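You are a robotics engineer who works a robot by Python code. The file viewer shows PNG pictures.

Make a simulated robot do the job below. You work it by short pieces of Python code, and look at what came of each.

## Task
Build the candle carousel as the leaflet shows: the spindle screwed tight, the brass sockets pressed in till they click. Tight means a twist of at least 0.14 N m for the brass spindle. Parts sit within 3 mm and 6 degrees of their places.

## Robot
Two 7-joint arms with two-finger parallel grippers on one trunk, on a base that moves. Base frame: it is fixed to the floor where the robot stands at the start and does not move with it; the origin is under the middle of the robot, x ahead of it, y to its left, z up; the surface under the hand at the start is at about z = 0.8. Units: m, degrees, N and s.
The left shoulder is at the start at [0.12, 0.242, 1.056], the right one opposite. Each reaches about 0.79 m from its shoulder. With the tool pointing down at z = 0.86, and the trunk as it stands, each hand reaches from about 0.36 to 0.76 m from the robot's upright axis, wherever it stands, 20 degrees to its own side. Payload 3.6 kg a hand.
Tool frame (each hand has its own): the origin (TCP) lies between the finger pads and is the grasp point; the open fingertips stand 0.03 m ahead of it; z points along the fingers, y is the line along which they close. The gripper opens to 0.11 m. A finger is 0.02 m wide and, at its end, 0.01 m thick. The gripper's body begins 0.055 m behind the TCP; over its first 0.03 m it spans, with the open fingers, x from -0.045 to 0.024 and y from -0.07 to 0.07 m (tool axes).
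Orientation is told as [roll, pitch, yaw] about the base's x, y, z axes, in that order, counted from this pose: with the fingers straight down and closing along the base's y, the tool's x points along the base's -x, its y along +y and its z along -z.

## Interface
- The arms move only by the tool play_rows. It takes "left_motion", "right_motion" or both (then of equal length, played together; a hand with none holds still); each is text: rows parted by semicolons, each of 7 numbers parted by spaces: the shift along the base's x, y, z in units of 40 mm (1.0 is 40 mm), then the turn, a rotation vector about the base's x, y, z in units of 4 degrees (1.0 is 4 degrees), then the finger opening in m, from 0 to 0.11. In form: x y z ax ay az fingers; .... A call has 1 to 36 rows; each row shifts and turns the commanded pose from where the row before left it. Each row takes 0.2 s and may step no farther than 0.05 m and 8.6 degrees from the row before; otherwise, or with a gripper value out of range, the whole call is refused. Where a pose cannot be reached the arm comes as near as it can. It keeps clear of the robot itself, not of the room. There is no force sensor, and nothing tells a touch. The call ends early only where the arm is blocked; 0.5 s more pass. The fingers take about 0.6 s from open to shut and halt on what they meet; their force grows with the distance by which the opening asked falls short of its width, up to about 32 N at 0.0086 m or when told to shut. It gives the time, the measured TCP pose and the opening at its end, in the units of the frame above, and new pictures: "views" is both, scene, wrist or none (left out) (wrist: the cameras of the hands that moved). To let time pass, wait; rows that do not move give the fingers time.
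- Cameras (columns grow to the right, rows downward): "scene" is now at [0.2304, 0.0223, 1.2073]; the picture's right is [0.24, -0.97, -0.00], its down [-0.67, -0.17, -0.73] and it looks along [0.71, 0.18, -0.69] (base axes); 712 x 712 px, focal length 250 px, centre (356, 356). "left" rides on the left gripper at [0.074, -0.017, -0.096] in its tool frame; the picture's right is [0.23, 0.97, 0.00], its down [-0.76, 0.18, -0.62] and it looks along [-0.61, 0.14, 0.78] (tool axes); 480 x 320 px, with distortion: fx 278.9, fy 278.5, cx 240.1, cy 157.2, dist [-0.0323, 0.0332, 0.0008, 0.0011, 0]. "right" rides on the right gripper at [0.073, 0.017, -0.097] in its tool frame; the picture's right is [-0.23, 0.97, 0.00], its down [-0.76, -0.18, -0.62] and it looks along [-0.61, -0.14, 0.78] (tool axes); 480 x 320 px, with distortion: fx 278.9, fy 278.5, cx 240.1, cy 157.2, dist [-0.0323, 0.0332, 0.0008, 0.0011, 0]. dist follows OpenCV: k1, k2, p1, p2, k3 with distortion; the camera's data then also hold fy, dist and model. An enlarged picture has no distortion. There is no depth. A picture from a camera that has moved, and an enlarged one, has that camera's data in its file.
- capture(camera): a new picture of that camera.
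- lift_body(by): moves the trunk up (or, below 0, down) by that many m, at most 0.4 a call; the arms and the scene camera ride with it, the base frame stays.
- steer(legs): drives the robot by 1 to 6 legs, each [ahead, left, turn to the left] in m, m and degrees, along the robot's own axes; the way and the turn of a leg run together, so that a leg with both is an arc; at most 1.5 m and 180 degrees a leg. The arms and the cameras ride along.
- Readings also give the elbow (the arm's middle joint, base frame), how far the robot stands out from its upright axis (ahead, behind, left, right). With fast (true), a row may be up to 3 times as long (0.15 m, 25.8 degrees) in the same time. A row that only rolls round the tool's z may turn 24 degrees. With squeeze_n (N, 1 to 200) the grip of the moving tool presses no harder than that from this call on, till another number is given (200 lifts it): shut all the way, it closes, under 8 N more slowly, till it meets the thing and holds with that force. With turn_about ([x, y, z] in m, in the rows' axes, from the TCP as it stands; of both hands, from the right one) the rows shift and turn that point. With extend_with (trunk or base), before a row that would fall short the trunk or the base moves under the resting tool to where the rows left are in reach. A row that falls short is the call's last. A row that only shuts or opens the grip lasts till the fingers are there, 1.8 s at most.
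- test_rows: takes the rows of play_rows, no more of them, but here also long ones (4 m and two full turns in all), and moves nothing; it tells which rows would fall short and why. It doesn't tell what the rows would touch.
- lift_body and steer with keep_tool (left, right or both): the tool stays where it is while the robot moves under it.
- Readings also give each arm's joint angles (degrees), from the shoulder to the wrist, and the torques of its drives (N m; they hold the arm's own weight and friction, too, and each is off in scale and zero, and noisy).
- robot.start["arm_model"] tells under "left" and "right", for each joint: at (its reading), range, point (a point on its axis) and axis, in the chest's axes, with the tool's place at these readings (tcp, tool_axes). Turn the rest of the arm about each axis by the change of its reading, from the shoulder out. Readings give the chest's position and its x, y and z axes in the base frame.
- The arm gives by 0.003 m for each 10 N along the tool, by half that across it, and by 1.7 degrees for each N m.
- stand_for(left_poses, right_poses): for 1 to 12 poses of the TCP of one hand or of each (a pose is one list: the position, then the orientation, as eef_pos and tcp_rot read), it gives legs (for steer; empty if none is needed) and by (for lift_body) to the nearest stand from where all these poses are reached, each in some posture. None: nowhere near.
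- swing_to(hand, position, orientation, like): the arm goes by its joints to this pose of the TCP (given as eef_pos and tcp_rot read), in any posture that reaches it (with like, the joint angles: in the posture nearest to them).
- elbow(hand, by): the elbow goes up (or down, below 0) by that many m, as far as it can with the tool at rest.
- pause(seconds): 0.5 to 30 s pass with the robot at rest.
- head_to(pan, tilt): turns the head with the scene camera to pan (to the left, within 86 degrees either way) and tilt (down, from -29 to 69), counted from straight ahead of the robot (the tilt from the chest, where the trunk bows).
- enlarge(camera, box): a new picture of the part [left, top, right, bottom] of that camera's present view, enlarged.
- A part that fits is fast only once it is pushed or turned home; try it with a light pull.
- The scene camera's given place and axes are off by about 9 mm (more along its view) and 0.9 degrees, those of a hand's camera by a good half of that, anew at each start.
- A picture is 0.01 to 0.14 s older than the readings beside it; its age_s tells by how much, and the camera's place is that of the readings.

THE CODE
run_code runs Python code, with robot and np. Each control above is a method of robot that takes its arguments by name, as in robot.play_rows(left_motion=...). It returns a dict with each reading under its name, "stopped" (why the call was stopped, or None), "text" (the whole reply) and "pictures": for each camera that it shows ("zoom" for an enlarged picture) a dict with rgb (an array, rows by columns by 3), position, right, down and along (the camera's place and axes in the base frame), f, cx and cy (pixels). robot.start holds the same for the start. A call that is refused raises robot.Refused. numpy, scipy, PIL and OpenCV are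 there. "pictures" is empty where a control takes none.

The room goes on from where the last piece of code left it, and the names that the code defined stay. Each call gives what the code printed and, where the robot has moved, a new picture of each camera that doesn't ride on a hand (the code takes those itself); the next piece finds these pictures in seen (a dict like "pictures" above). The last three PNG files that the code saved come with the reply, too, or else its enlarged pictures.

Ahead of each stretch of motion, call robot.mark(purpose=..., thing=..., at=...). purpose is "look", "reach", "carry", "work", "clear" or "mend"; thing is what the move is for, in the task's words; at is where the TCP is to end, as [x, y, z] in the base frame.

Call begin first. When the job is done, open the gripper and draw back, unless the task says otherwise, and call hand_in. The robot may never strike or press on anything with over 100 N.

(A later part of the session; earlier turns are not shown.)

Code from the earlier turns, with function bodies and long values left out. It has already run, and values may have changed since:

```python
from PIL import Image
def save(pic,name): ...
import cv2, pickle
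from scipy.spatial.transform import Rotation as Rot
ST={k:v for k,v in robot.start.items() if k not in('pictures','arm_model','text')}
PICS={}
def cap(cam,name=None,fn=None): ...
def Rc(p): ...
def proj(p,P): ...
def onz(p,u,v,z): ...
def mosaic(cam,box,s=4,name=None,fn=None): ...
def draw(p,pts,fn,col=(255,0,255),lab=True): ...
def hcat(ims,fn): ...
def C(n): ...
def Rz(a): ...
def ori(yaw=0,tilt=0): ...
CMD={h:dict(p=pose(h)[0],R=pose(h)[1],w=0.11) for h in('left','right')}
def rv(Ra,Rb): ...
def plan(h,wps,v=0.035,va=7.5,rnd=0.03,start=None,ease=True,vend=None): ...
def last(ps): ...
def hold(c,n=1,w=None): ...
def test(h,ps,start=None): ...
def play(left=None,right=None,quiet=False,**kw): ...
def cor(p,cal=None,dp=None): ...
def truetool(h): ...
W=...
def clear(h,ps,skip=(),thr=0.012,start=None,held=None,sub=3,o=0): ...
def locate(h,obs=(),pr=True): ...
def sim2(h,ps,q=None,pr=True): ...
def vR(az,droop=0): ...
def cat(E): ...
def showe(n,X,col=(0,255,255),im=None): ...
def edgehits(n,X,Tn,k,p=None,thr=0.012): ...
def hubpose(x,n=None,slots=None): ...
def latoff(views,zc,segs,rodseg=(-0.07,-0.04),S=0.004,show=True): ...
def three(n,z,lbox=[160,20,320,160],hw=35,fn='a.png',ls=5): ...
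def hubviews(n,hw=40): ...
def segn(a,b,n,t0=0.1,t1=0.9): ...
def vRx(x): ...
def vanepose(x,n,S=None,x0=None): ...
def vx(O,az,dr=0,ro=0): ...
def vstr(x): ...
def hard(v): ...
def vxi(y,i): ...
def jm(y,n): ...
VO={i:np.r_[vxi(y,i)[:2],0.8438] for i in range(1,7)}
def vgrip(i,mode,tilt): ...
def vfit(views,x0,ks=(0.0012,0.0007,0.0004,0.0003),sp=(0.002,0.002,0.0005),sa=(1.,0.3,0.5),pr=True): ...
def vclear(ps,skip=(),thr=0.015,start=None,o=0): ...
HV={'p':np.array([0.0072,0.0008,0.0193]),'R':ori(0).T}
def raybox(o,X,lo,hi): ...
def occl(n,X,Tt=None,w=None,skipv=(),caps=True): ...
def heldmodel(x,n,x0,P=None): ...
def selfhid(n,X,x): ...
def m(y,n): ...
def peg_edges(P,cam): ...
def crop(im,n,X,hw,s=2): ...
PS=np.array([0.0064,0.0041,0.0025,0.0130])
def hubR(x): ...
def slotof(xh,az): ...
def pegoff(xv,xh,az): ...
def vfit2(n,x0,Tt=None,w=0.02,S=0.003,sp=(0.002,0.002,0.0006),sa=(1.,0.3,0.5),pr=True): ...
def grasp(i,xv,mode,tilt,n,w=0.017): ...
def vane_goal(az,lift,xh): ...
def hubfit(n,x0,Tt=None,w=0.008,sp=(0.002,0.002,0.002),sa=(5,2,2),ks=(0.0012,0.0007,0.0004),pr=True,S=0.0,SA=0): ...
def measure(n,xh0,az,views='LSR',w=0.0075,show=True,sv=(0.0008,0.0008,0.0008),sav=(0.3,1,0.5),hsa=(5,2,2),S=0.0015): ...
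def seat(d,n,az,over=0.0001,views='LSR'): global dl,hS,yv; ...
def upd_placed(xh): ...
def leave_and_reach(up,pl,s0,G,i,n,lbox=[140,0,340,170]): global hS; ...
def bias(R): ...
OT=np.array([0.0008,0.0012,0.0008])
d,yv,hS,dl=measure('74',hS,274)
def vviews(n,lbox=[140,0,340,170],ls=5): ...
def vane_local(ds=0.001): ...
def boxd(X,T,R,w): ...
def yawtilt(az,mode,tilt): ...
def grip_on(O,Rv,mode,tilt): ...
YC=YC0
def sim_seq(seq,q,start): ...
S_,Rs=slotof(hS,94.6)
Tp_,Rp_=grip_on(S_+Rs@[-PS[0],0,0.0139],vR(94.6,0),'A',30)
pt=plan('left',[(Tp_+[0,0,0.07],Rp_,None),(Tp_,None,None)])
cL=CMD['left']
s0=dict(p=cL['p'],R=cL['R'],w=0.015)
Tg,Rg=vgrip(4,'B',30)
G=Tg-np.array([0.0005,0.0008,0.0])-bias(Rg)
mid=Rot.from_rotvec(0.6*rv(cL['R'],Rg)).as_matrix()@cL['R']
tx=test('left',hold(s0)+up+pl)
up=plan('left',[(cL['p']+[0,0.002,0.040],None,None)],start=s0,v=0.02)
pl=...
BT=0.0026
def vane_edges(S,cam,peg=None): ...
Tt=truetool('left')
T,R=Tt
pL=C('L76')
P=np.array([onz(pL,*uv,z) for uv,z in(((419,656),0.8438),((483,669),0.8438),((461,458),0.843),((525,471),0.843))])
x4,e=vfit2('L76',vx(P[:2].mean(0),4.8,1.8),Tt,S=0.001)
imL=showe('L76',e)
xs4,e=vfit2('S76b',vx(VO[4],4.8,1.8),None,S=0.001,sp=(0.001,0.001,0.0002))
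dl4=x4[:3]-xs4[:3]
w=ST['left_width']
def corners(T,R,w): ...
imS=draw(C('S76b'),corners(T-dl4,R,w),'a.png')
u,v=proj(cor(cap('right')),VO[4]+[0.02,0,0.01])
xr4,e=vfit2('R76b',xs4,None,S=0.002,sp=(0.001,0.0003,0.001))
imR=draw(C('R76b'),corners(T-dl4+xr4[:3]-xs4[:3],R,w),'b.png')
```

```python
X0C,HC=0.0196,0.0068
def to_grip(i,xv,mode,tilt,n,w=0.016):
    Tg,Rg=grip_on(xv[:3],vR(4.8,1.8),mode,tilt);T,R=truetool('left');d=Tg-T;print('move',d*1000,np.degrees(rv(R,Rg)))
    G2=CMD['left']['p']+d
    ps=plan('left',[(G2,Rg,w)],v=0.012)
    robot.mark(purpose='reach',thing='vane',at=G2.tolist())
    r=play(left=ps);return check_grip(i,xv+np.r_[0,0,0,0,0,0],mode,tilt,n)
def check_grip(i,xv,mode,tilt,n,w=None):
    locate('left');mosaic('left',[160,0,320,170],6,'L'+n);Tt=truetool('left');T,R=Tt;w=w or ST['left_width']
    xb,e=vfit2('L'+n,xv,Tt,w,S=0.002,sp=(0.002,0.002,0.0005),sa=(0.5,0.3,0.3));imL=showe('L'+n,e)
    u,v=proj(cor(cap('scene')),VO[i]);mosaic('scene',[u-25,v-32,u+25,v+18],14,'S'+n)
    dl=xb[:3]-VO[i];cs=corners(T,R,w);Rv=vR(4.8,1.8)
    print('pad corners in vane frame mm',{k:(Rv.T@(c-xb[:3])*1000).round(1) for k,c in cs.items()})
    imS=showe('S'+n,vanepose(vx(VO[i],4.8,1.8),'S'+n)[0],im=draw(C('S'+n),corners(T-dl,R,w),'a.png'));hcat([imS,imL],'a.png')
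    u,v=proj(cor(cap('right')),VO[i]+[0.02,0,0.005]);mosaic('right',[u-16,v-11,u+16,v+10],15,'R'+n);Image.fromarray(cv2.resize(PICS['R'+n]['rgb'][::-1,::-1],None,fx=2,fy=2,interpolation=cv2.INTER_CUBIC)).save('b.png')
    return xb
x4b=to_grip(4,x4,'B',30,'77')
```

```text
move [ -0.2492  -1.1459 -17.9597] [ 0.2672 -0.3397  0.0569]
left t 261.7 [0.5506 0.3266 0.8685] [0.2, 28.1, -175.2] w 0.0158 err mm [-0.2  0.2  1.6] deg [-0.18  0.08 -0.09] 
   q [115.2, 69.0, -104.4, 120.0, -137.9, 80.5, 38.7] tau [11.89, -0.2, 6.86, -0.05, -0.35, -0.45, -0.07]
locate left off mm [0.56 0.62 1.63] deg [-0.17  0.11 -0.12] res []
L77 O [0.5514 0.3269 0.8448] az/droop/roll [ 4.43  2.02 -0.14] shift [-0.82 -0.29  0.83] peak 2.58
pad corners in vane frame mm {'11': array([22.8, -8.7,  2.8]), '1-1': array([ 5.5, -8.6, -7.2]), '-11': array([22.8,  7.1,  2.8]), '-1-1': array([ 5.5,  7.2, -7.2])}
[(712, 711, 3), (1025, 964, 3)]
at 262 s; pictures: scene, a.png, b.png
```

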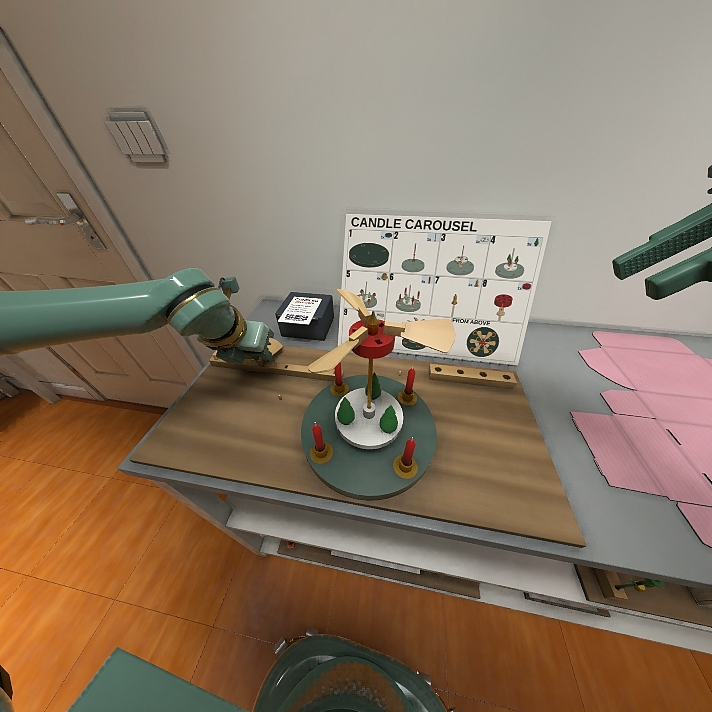

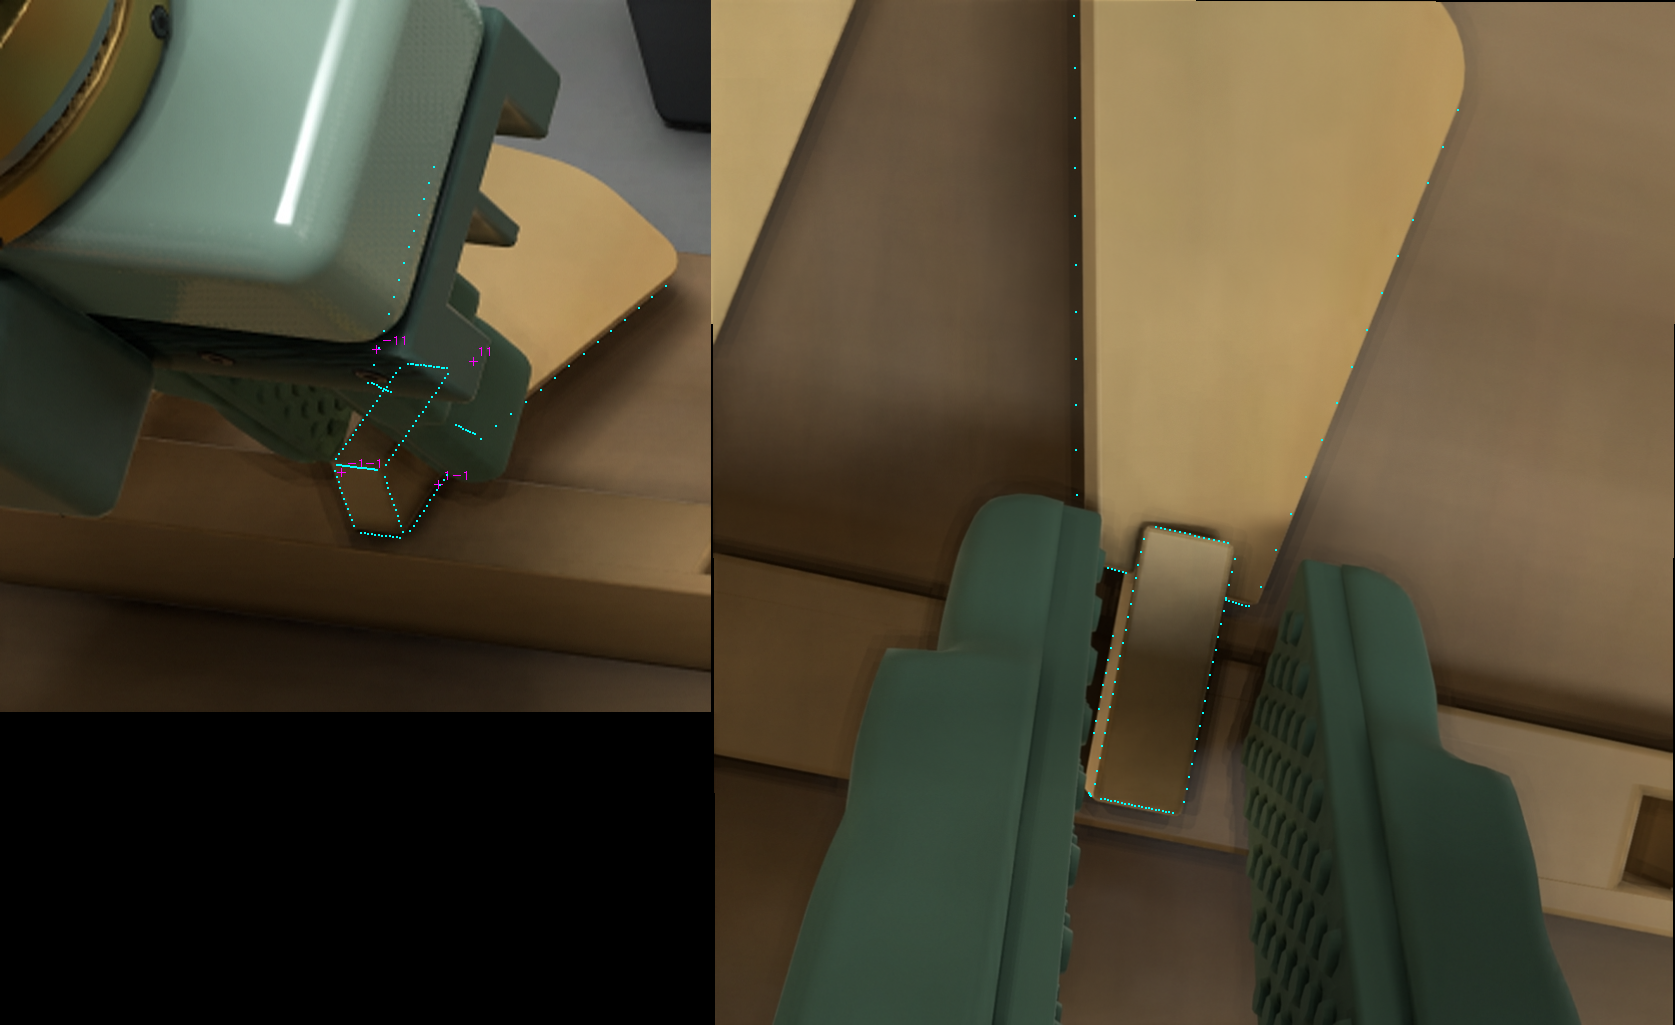

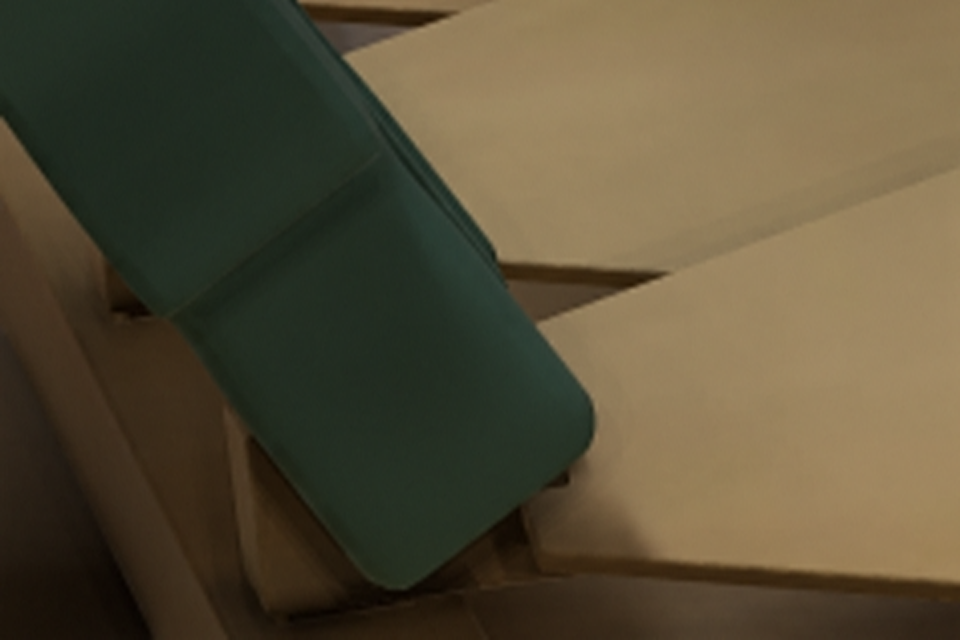

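```python
def close_on(i,xv,mode,tilt,n,shift=(0,0,0)):
    G2=CMD['left']['p']+vR(4.8,0)@np.array(shift);c=dict(CMD['left'],p=G2)
    robot.mark(purpose='reach',thing='vane',at=G2.tolist())
    r=play(left=(hold(c,2) if np.any(shift) else [])+hold(c,1,0.0),squeeze_n=12)
    xb=check_grip(i,xv,mode,tilt,n,0.0075);T,R=truetool('left');Rl=ori(0,tilt) if mode=='A' else ori(180,-tilt)
    HV.update(p=R.T@(xb[:3]-T),R=Rl.T);print('root origin in tool',HV['p']*1000);HV['p'][1]=0.0008;W.pop('v%d'%i);return xb
x4c=close_on(4,x4b,'B',30,'78',(0.0011,0.0005,0))
def carry_plan(az,via,lift=0.019):
    p0=CMD['left']['p'];R0_=CMD['left']['R'];H,Rh=vane_goal(az,lift,hS);H=H-OT-bias(Rh)
    a0=4.8;da=(az-a0+180)%360-180
    def Rm(f): return Rz(da*f)@R0_
    ps=plan('left',[(p0+[0,0,0.020],None,None)],v=0.009)[:-1]
    ps=ps+plan('left',[(p0+[0,0,0.065],None,None)]+[(np.array(p),Rm(f),None) for p,f in via]+[(H+[0,0,0.045],Rh,None),(H,None,None)],start=last(ps),v=0.03,va=8,rnd=0.03)
    clear('left',ps,held=(0.008,[]),thr=0.025,o=OT+bias(Rh));vclear(ps,o=OT+bias(Rh),thr=0.025);sim2('left',ps);tx=test('left',ps);print(tx);return ps,H
ps,H=carry_plan(334.5,[([0.535,0.27,1.06],0.4),([0.50,0.17,1.135],0.8)])
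```

```text
left t 263.3 [0.5545 0.328  0.8673] [0.1, 28.2, -175.2] w 0.0069 err mm [2.6 1.  0.4] deg [-0.09 -0.01 -0.05] 
   q [115.1, 68.9, -104.3, 119.7, -137.9, 80.5, 38.5] tau [10.15, -1.55, 5.83, 0.42, -0.15, -0.26, -0.01]
locate left off mm [2.47 1.17 1.04] deg [-0.05  0.02 -0.06] res []
L78 O [0.5528 0.3265 0.8445] az/droop/roll [4.69 2.07 0.52] shift [ 1.37 -0.41 -0.31] peak 2.65
pad corners in vane frame mm {'11': array([24.6, -3. ,  2.6]), '1-1': array([ 7.3, -3. , -7.4]), '-11': array([24.6,  4.5,  2.6]), '-1-1': array([ 7.3,  4.5, -7.4])}
[(712, 711, 3), (1025, 964, 3)]
root origin in tool [-12.5917   1.5395  19.9493]
clearance left 21 rows: {'rack-tip': (np.float64(9.3), 0), 'cap-tip': (np.float64(15.8), 20), 'p1-tip': (np.float64(12.9), 20), 'p3-tip': (np.float64(13.1), 20), 'cap-fing': (np.float64(19.9), 20), 'hub-tip': (np.float64(24.9), 20)}
held clearance {'rack': (0.5, 2), 'cap': (8.1, 20), 'p1': (7.4, 20), 'p3': (7.3, 20), 'rod': (12.3, 20), 'hub': (3.3, 20)}
pred q [ 137.   34.  -85.  118. -114.   99.   31.] min margin 24 elbow [0.36 0.39 1.2 ] arm clearance {}
every row is in reach
at 263 s; pictures: scene, a.png, b.png
```

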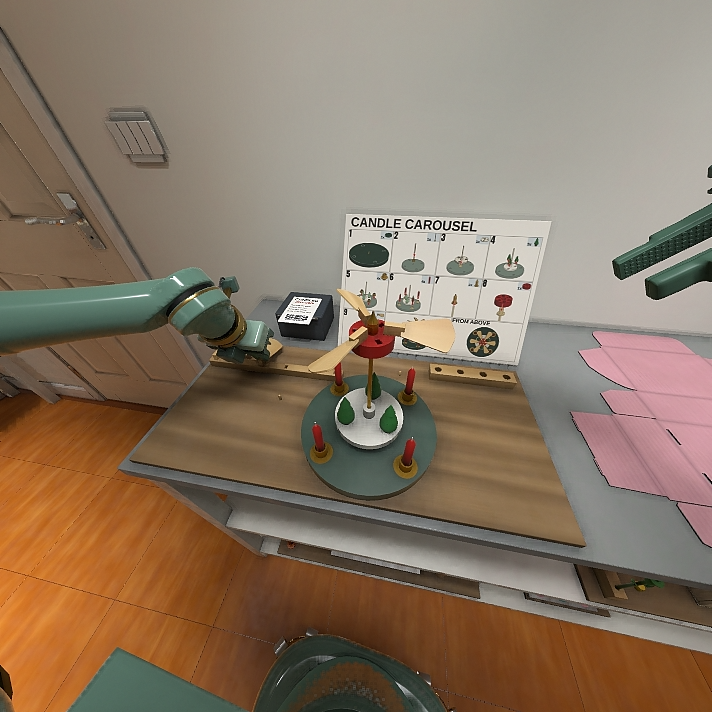

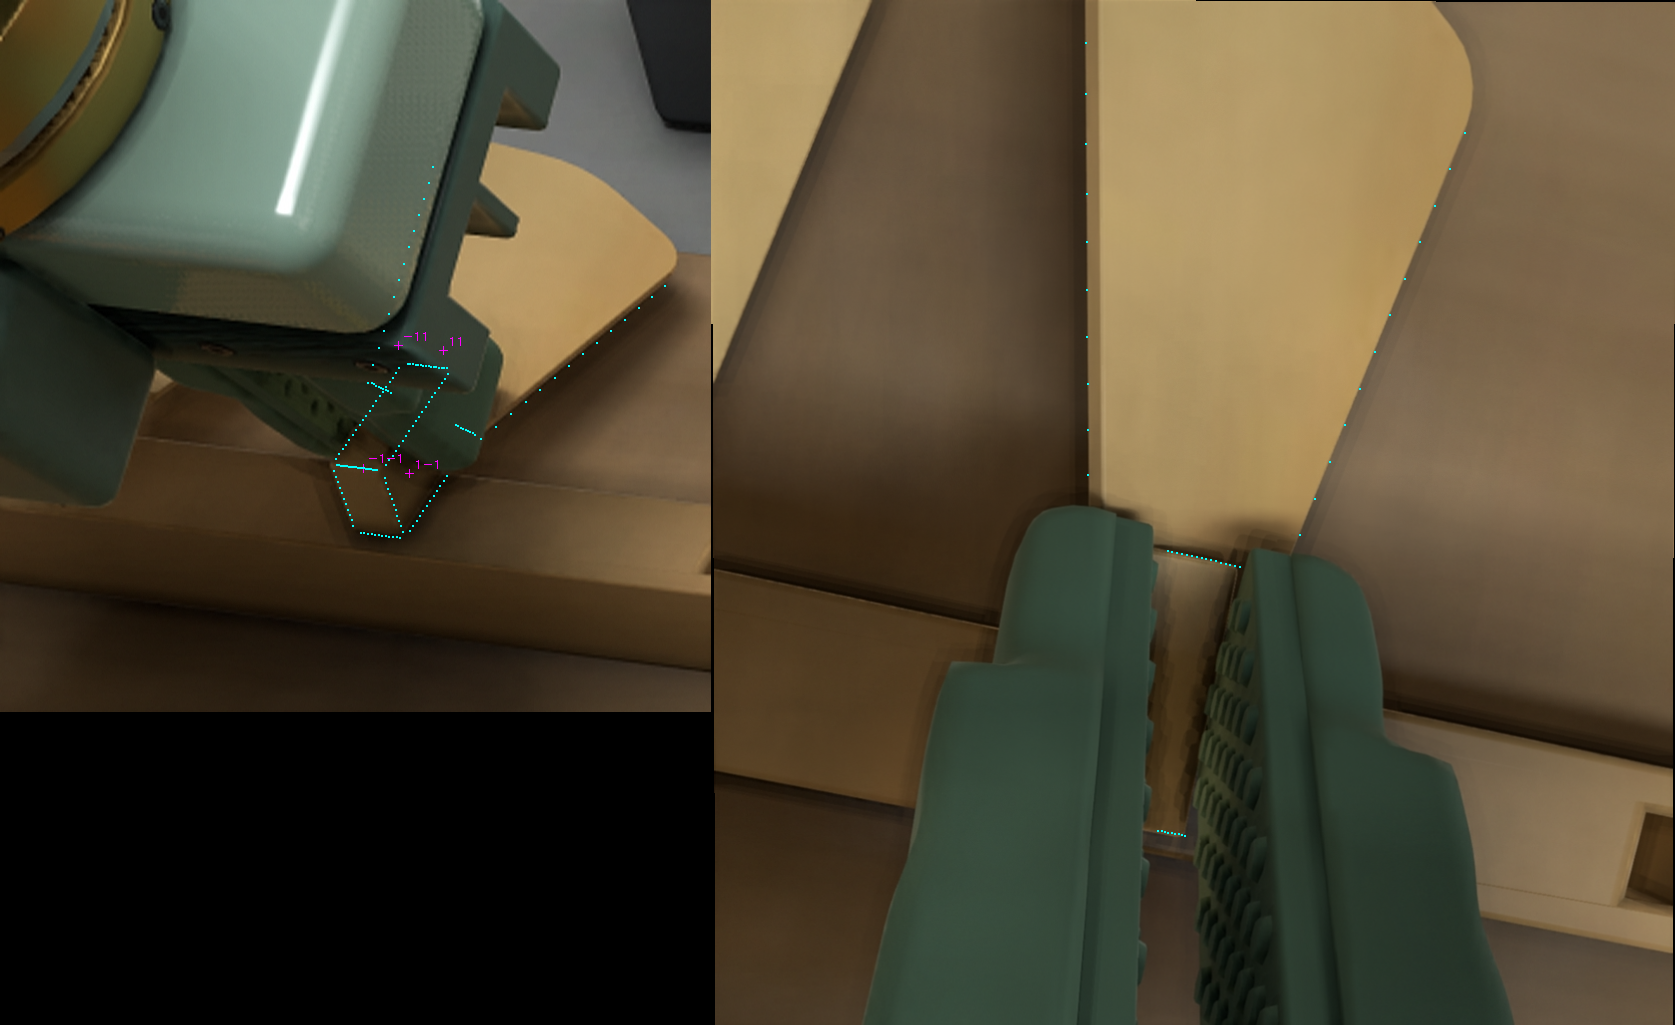

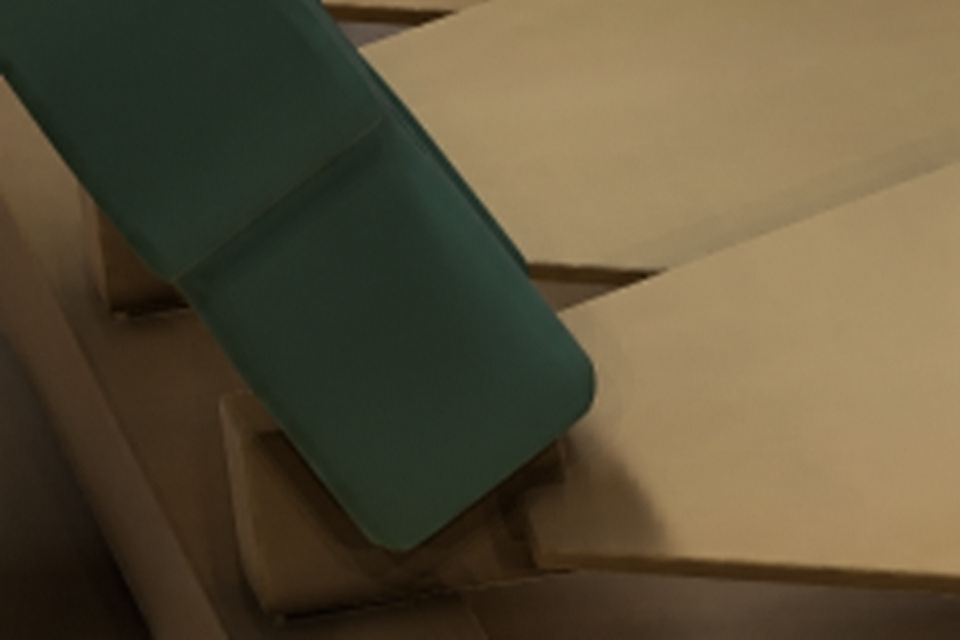

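```python
robot.mark(purpose='carry',thing='vane',at=H.tolist())
r=play(left=ps);locate('left');locate('right');vviews('79')
d,yv,hS,dl=measure('79',hS,334.5)
hcat([PICS['S79']['rgb'][100:800,350:1000],PICS['R79']['rgb'][::-1,::-1]],'b.png');save(PICS['L79'],'c.png')
```

```text
left t 267.9 [0.4806 0.0677 1.0846] [0.2, 30.0, 154.6] w 0.0067 err mm [0.9 1.  0.1] deg [-0.16  0.07  0.09] 
   q [136.8, 34.2, -85.5, 118.1, -113.4, 98.1, 31.7] tau [12.18, 0.47, 5.8, -3.49, -0.41, -0.57, -0.08]
locate left off mm [ 1.53  1.68 -0.31] deg [-0.14  0.08  0.05] res []
locate right off mm [-1.77 -0.73 -0.36] deg [-0.04  0.07 -0.15] res []
hub S79 d mm [ 0.42  0.03 -0.44] az,tilt [34.06 -0.21  0.34] pts 123 good 0.81
hub L79 d mm [ 1.5  -1.81  0.37] az,tilt [33.13 -0.21  0.34] pts 28 good 0.57
hub R79 d mm [ 0.49  0.8  -1.11] az,tilt [34.29 -0.05  0.02] pts 105 good 0.78
vane O [0.4782 0.0701 1.0597] az/droop/roll [-25.78  -0.1   -0.05] shift from prior mm [-0.81  0.32 -0.16] pts {'L79': 49, 'S79': 136, 'R79': 128} dl [ 1.08 -1.84  0.81]
peg end - slot mm: base [0.06 2.2  4.51] slot frame [-0.92  1.98  4.52] turn (slot frame) deg [ 0.29 -0.31  0.16]
[(640, 640, 3), (640, 640, 3), (660, 660, 3)]
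[(700, 650, 3), (544, 1021, 3)]
at 268 s; pictures: scene, a.png, b.png, c.png
```

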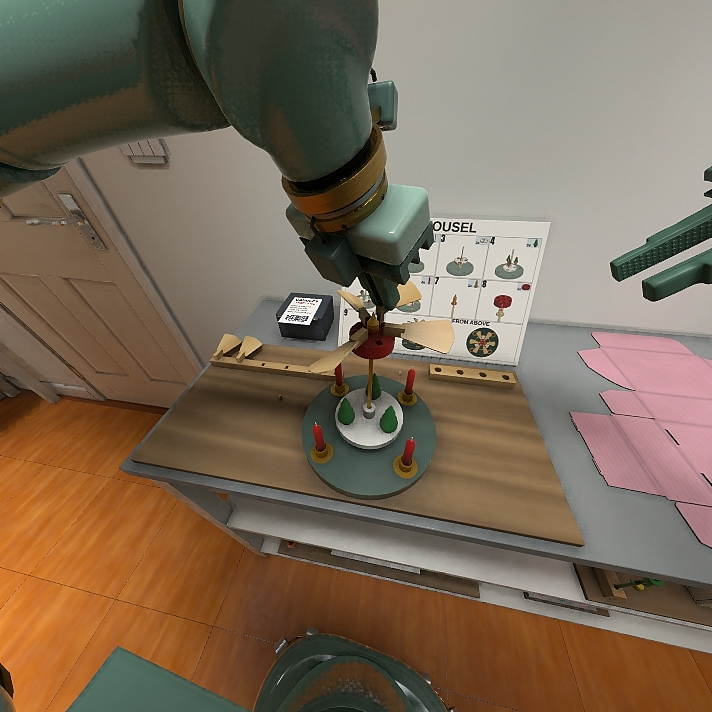

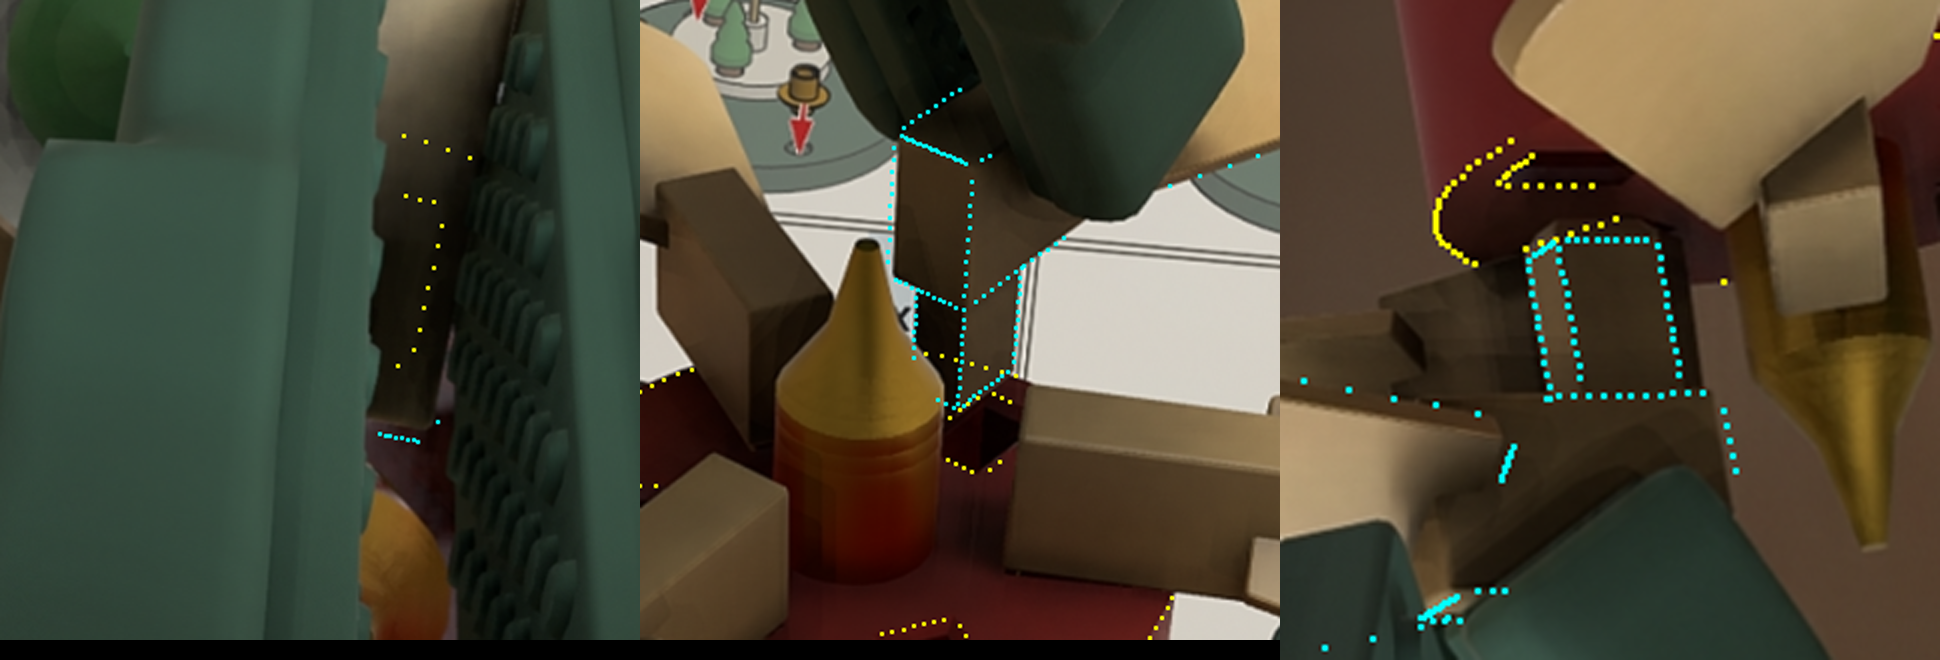

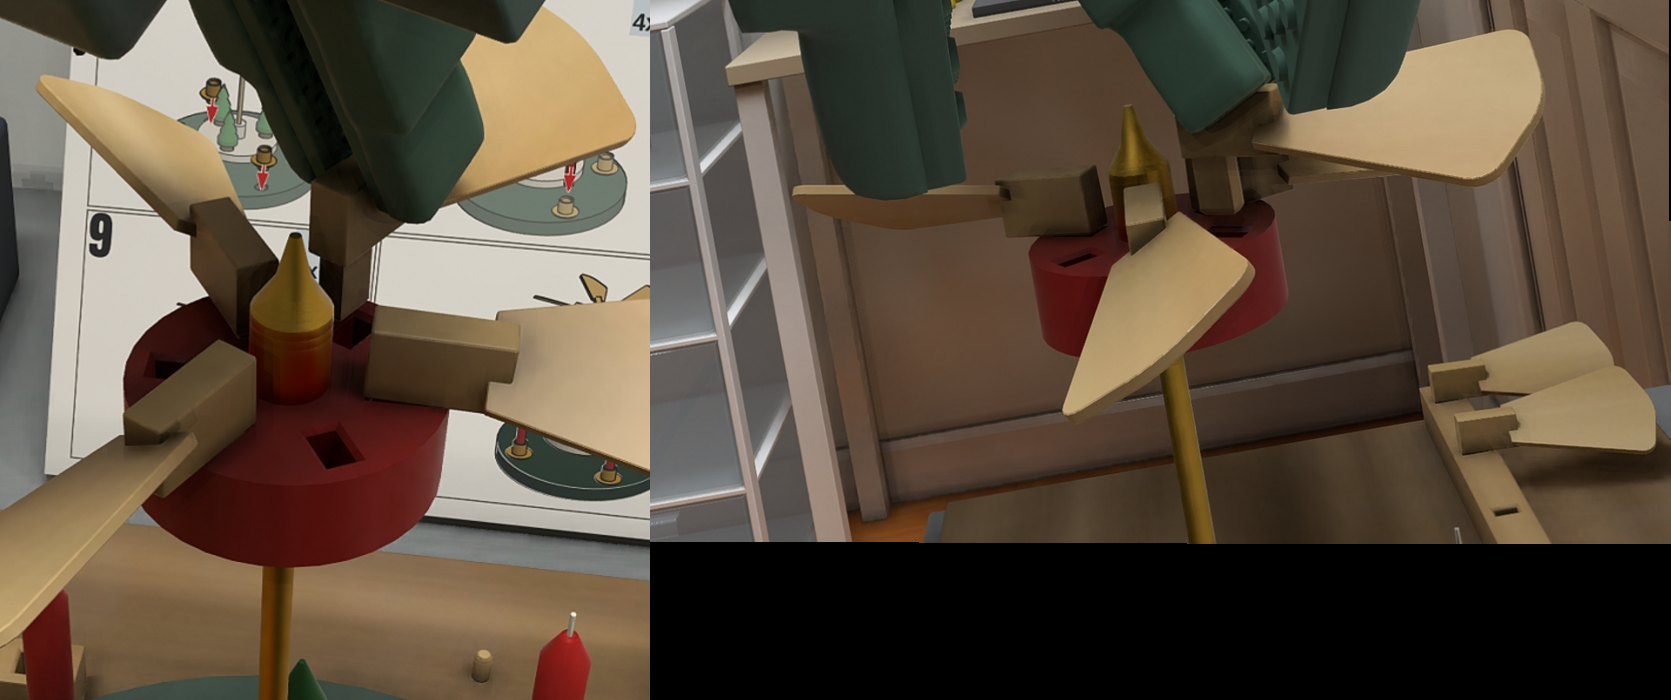

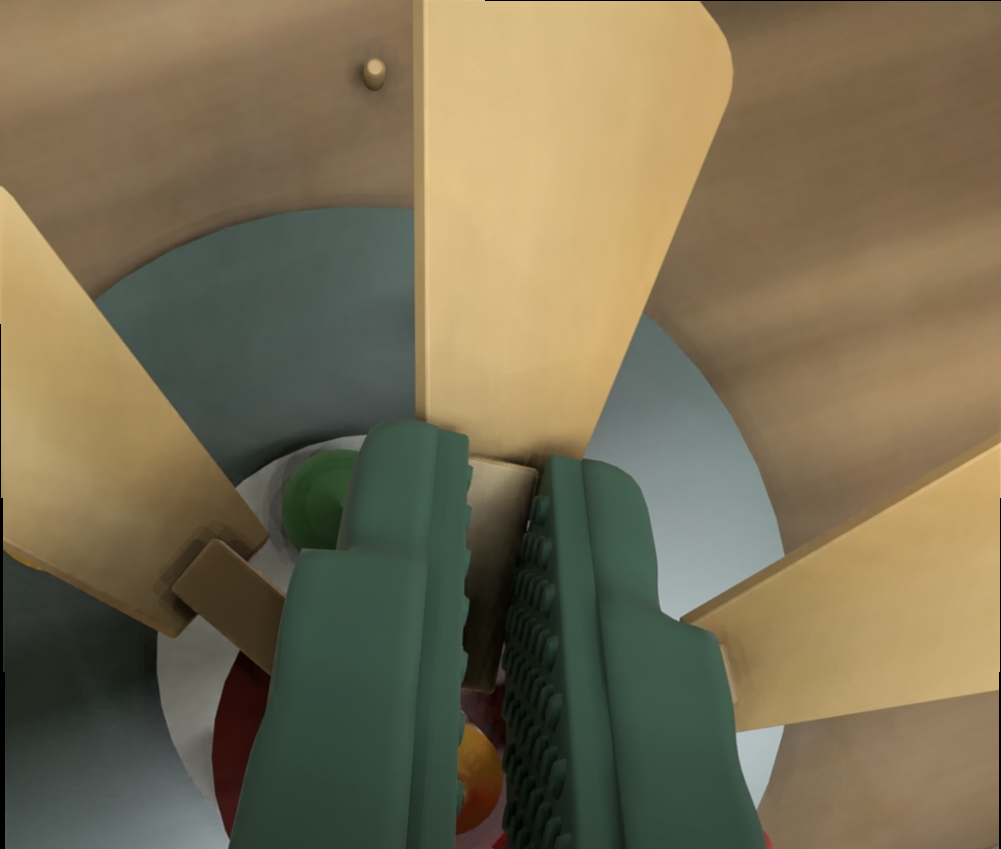

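```python
DL=dl+np.array([0.0008,-0.0003,0.0])
d,yv,hS,dl=measure('79',hS,334.5,views='SR',S=0.001)
d=seat(d,'80',334.5,over=0.0002,views='SR')
hcat([PICS['S80']['rgb'][100:800,350:1000],PICS['R80']['rgb'][::-1,::-1]],'b.png');save(PICS['L80'],'c.png')
```

```text
hub S79 d mm [ 0.43  0.05 -0.43] az,tilt [34.13 -0.21  0.27] pts 124 good 0.81
hub R79 d mm [ 0.49  0.69 -1.07] az,tilt [34.54 -0.09  0.  ] pts 108 good 0.78
vane O [0.4782 0.0701 1.0597] az/droop/roll [-25.52  -0.01   0.07] shift from prior mm [-0.02 -0.04 -0.17] pts {'S79': 133, 'R79': 128} dl [ 1.88 -2.14  0.81]
peg end - slot mm: base [0.03 2.2  4.46] slot frame [-0.95  1.97  4.47] turn (slot frame) deg [ 0.38 -0.16  0.35]
[(640, 640, 3), (660, 660, 3)]
left t 269.6 [0.4802 0.065  1.069 ] [0.1, 30.1, 154.4] w 0.0067 err mm [0.5 0.5 2.1] deg [-0.12 -0.05 -0.06] 
   q [135.2, 33.9, -86.2, 119.7, -115.2, 96.9, 33.9] tau [11.1, -0.14, 4.98, -2.5, -0.18, -0.44, 0.0]
locate left off mm [0.78 0.44 1.88] deg [-0.17 -0.04 -0.09] res []
locate right off mm [-1.82 -0.67 -0.45] deg [-0.04  0.07 -0.15] res []
hub S80 d mm [ 0.8  -0.78 -0.62] az,tilt [32.5   1.1   2.76] pts 133 good 0.77
hub R80 d mm [ 0.74 -0.7  -1.01] az,tilt [32.11  1.17  2.25] pts 99 good 0.64
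vane O [0.478  0.0668 1.0445] az/droop/roll [-25.71  -0.69  -0.96] shift from prior mm [0.55 0.19 0.25] pts {'S80': 68, 'R80': 64} dl [ 1.88 -2.14  0.81]
peg end - slot mm: base [-0.18 -0.35 -9.57] slot frame [ 0.49 -0.35 -9.55] turn (slot frame) deg [-0.7  -3.67  1.77]
[(640, 640, 3), (660, 660, 3)]
[(700, 650, 3), (544, 1021, 3)]
at 270 s; pictures: scene, a.png, b.png, c.png
```

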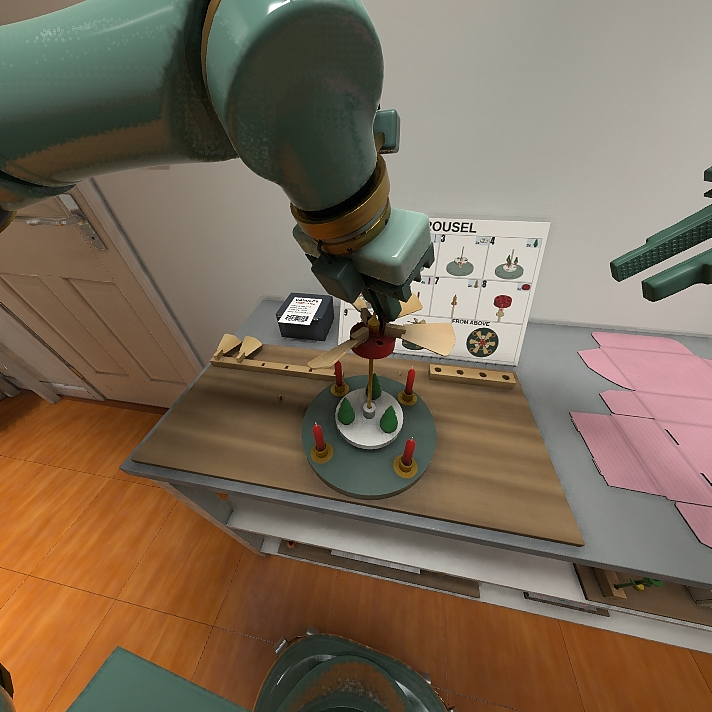

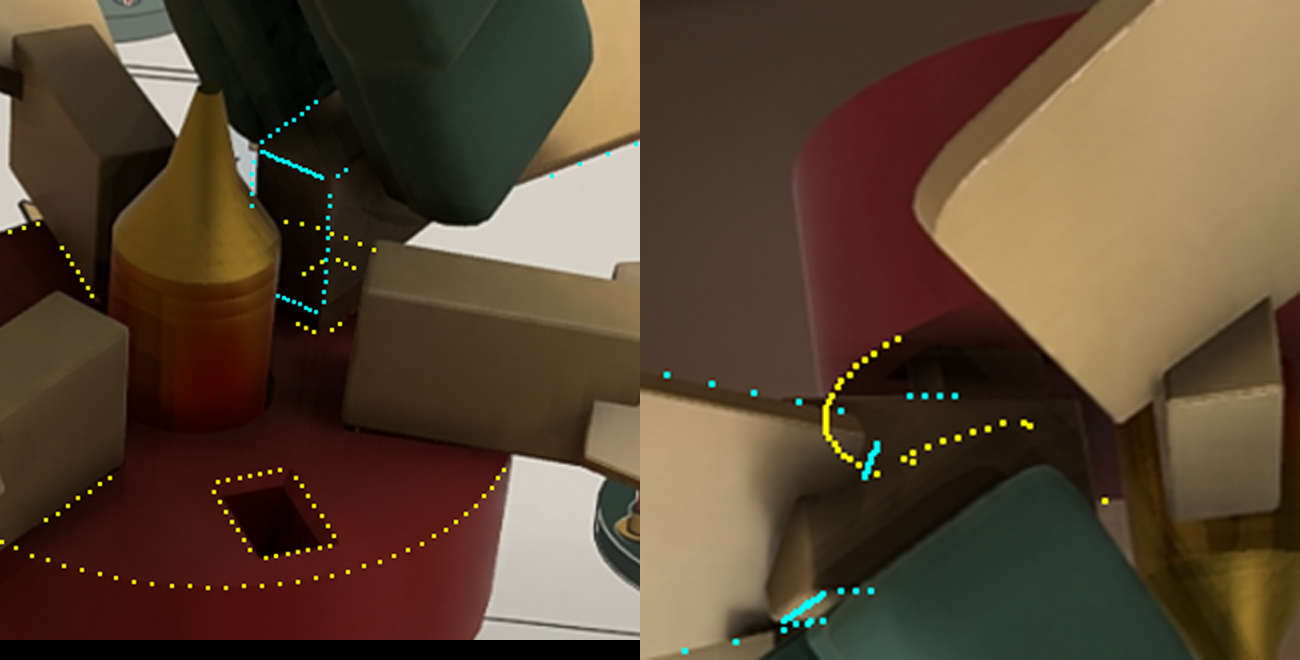

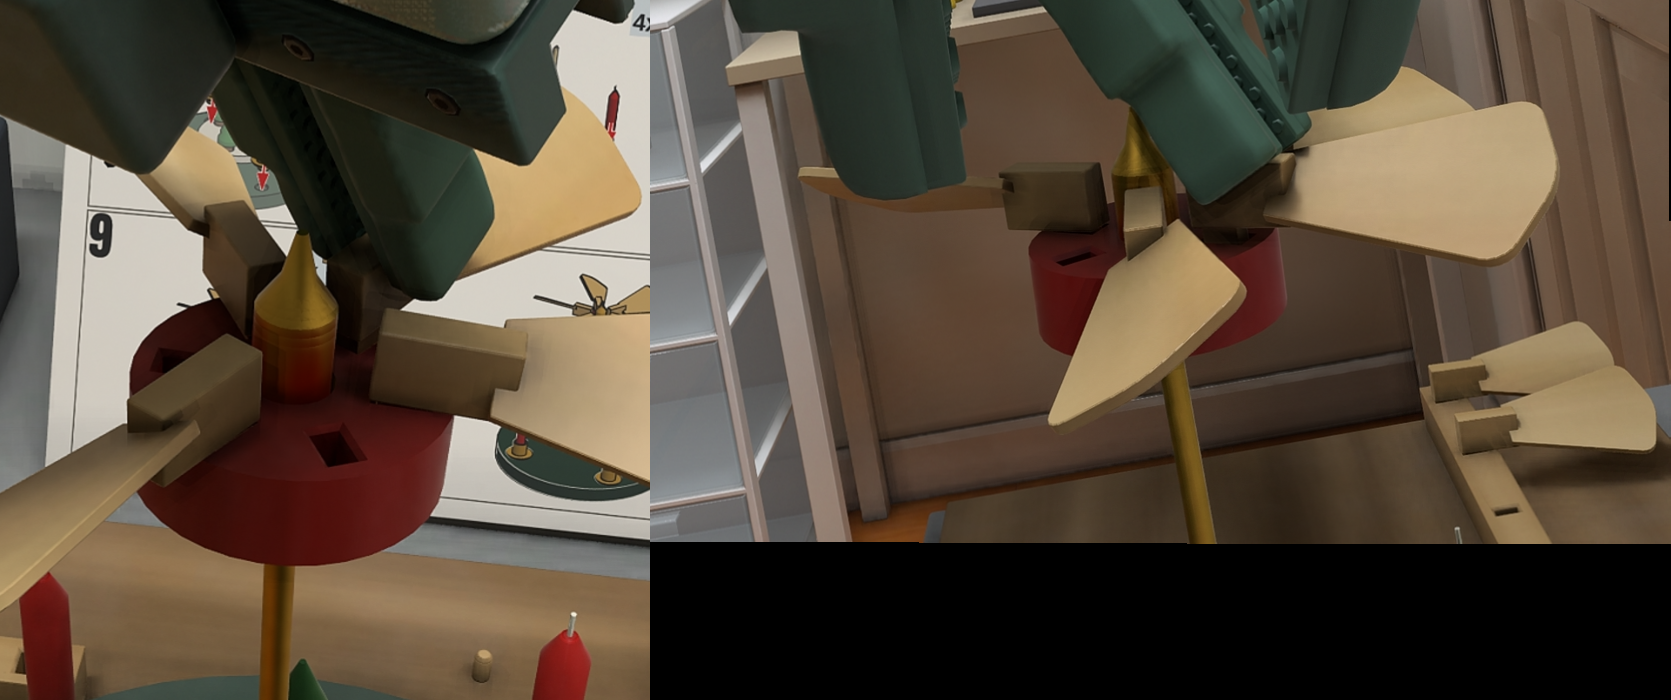

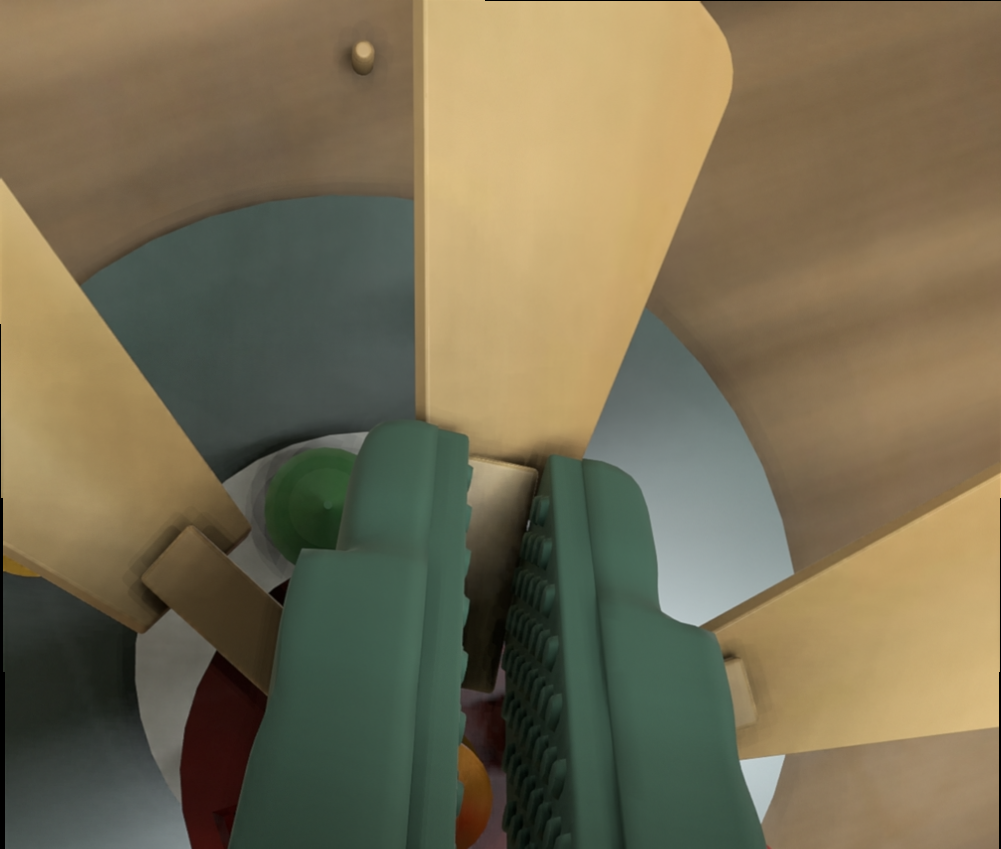

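```python
T,R=truetool('left');HV['p']=R.T@(yv[:3]+dl-T)
def pivot(xv,rot_slot,Rs,down,n=5):
    Pm=xv[:3]+vRx(xv)@[PS[0],0,-0.022];T,R=truetool('left');arm=(T-dl)-Pm;c=CMD['left'];o=[]
    for f in np.linspace(0,1,n+1)[1:]:
        dR=Rot.from_rotvec(Rs@np.radians(rot_slot)*min(1,f*1.4)).as_matrix();o.append((c['p']+dR@arm-arm-[0,0,down*max(0,f*2-1)],dR@c['R'],c['w']))
    return o
S_,Rs=slotof(hS,334)
ps=pivot(yv,np.array([0.3,2.6,-1.2]),Rs,0.0010)
robot.mark(purpose='work',thing='vane',at=ps[-1][0].tolist())
r=play(left=ps);locate('left');locate('right');vviews('81')
d,yv,hS,dl=measure('81',hS,334,views='SR',S=0.001)
hcat([PICS['S81']['rgb'][100:800,350:1000],PICS['R81']['rgb'][::-1,::-1]],'b.png');save(PICS['L81'],'c.png')
```

```text
left t 270.7 [0.482  0.0631 1.0677] [-0.4, 27.5, 153.0] w 0.0067 err mm [ 0.5 -0.3  1.6] deg [ 0.01 -0.11  0.01] 
   q [135.3, 32.8, -86.8, 117.2, -113.2, 97.9, 30.4] tau [12.07, 0.7, 5.53, -3.31, -0.82, -0.85, -0.04]
locate left off mm [1.01 0.27 1.63] deg [ 0.06 -0.09 -0.01] res []
locate right off mm [-1.96 -0.62 -0.29] deg [-0.04  0.06 -0.15] res []
hub S81 d mm [ 0.99 -0.73 -0.5 ] az,tilt [32.55  0.67  2.1 ] pts 129 good 0.81
hub R81 d mm [ 1.01 -0.68 -0.97] az,tilt [32.24  0.75  1.91] pts 109 good 0.55
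vane O [0.4804 0.0663 1.0432] az/droop/roll [-27.71   1.85   0.21] shift from prior mm [ 1.24  0.02 -0.29] pts {'S81': 63, 'R81': 64} dl [ 1.88 -2.14  0.81]
peg end - slot mm: base [  1.08  -0.06 -11.47] slot frame [  1.42   0.52 -11.42] turn (slot frame) deg [ 0.59 -0.33 -0.25]
[(640, 640, 3), (660, 660, 3)]
[(700, 650, 3), (544, 1021, 3)]
at 271 s; pictures: scene, a.png, b.png, c.png
```

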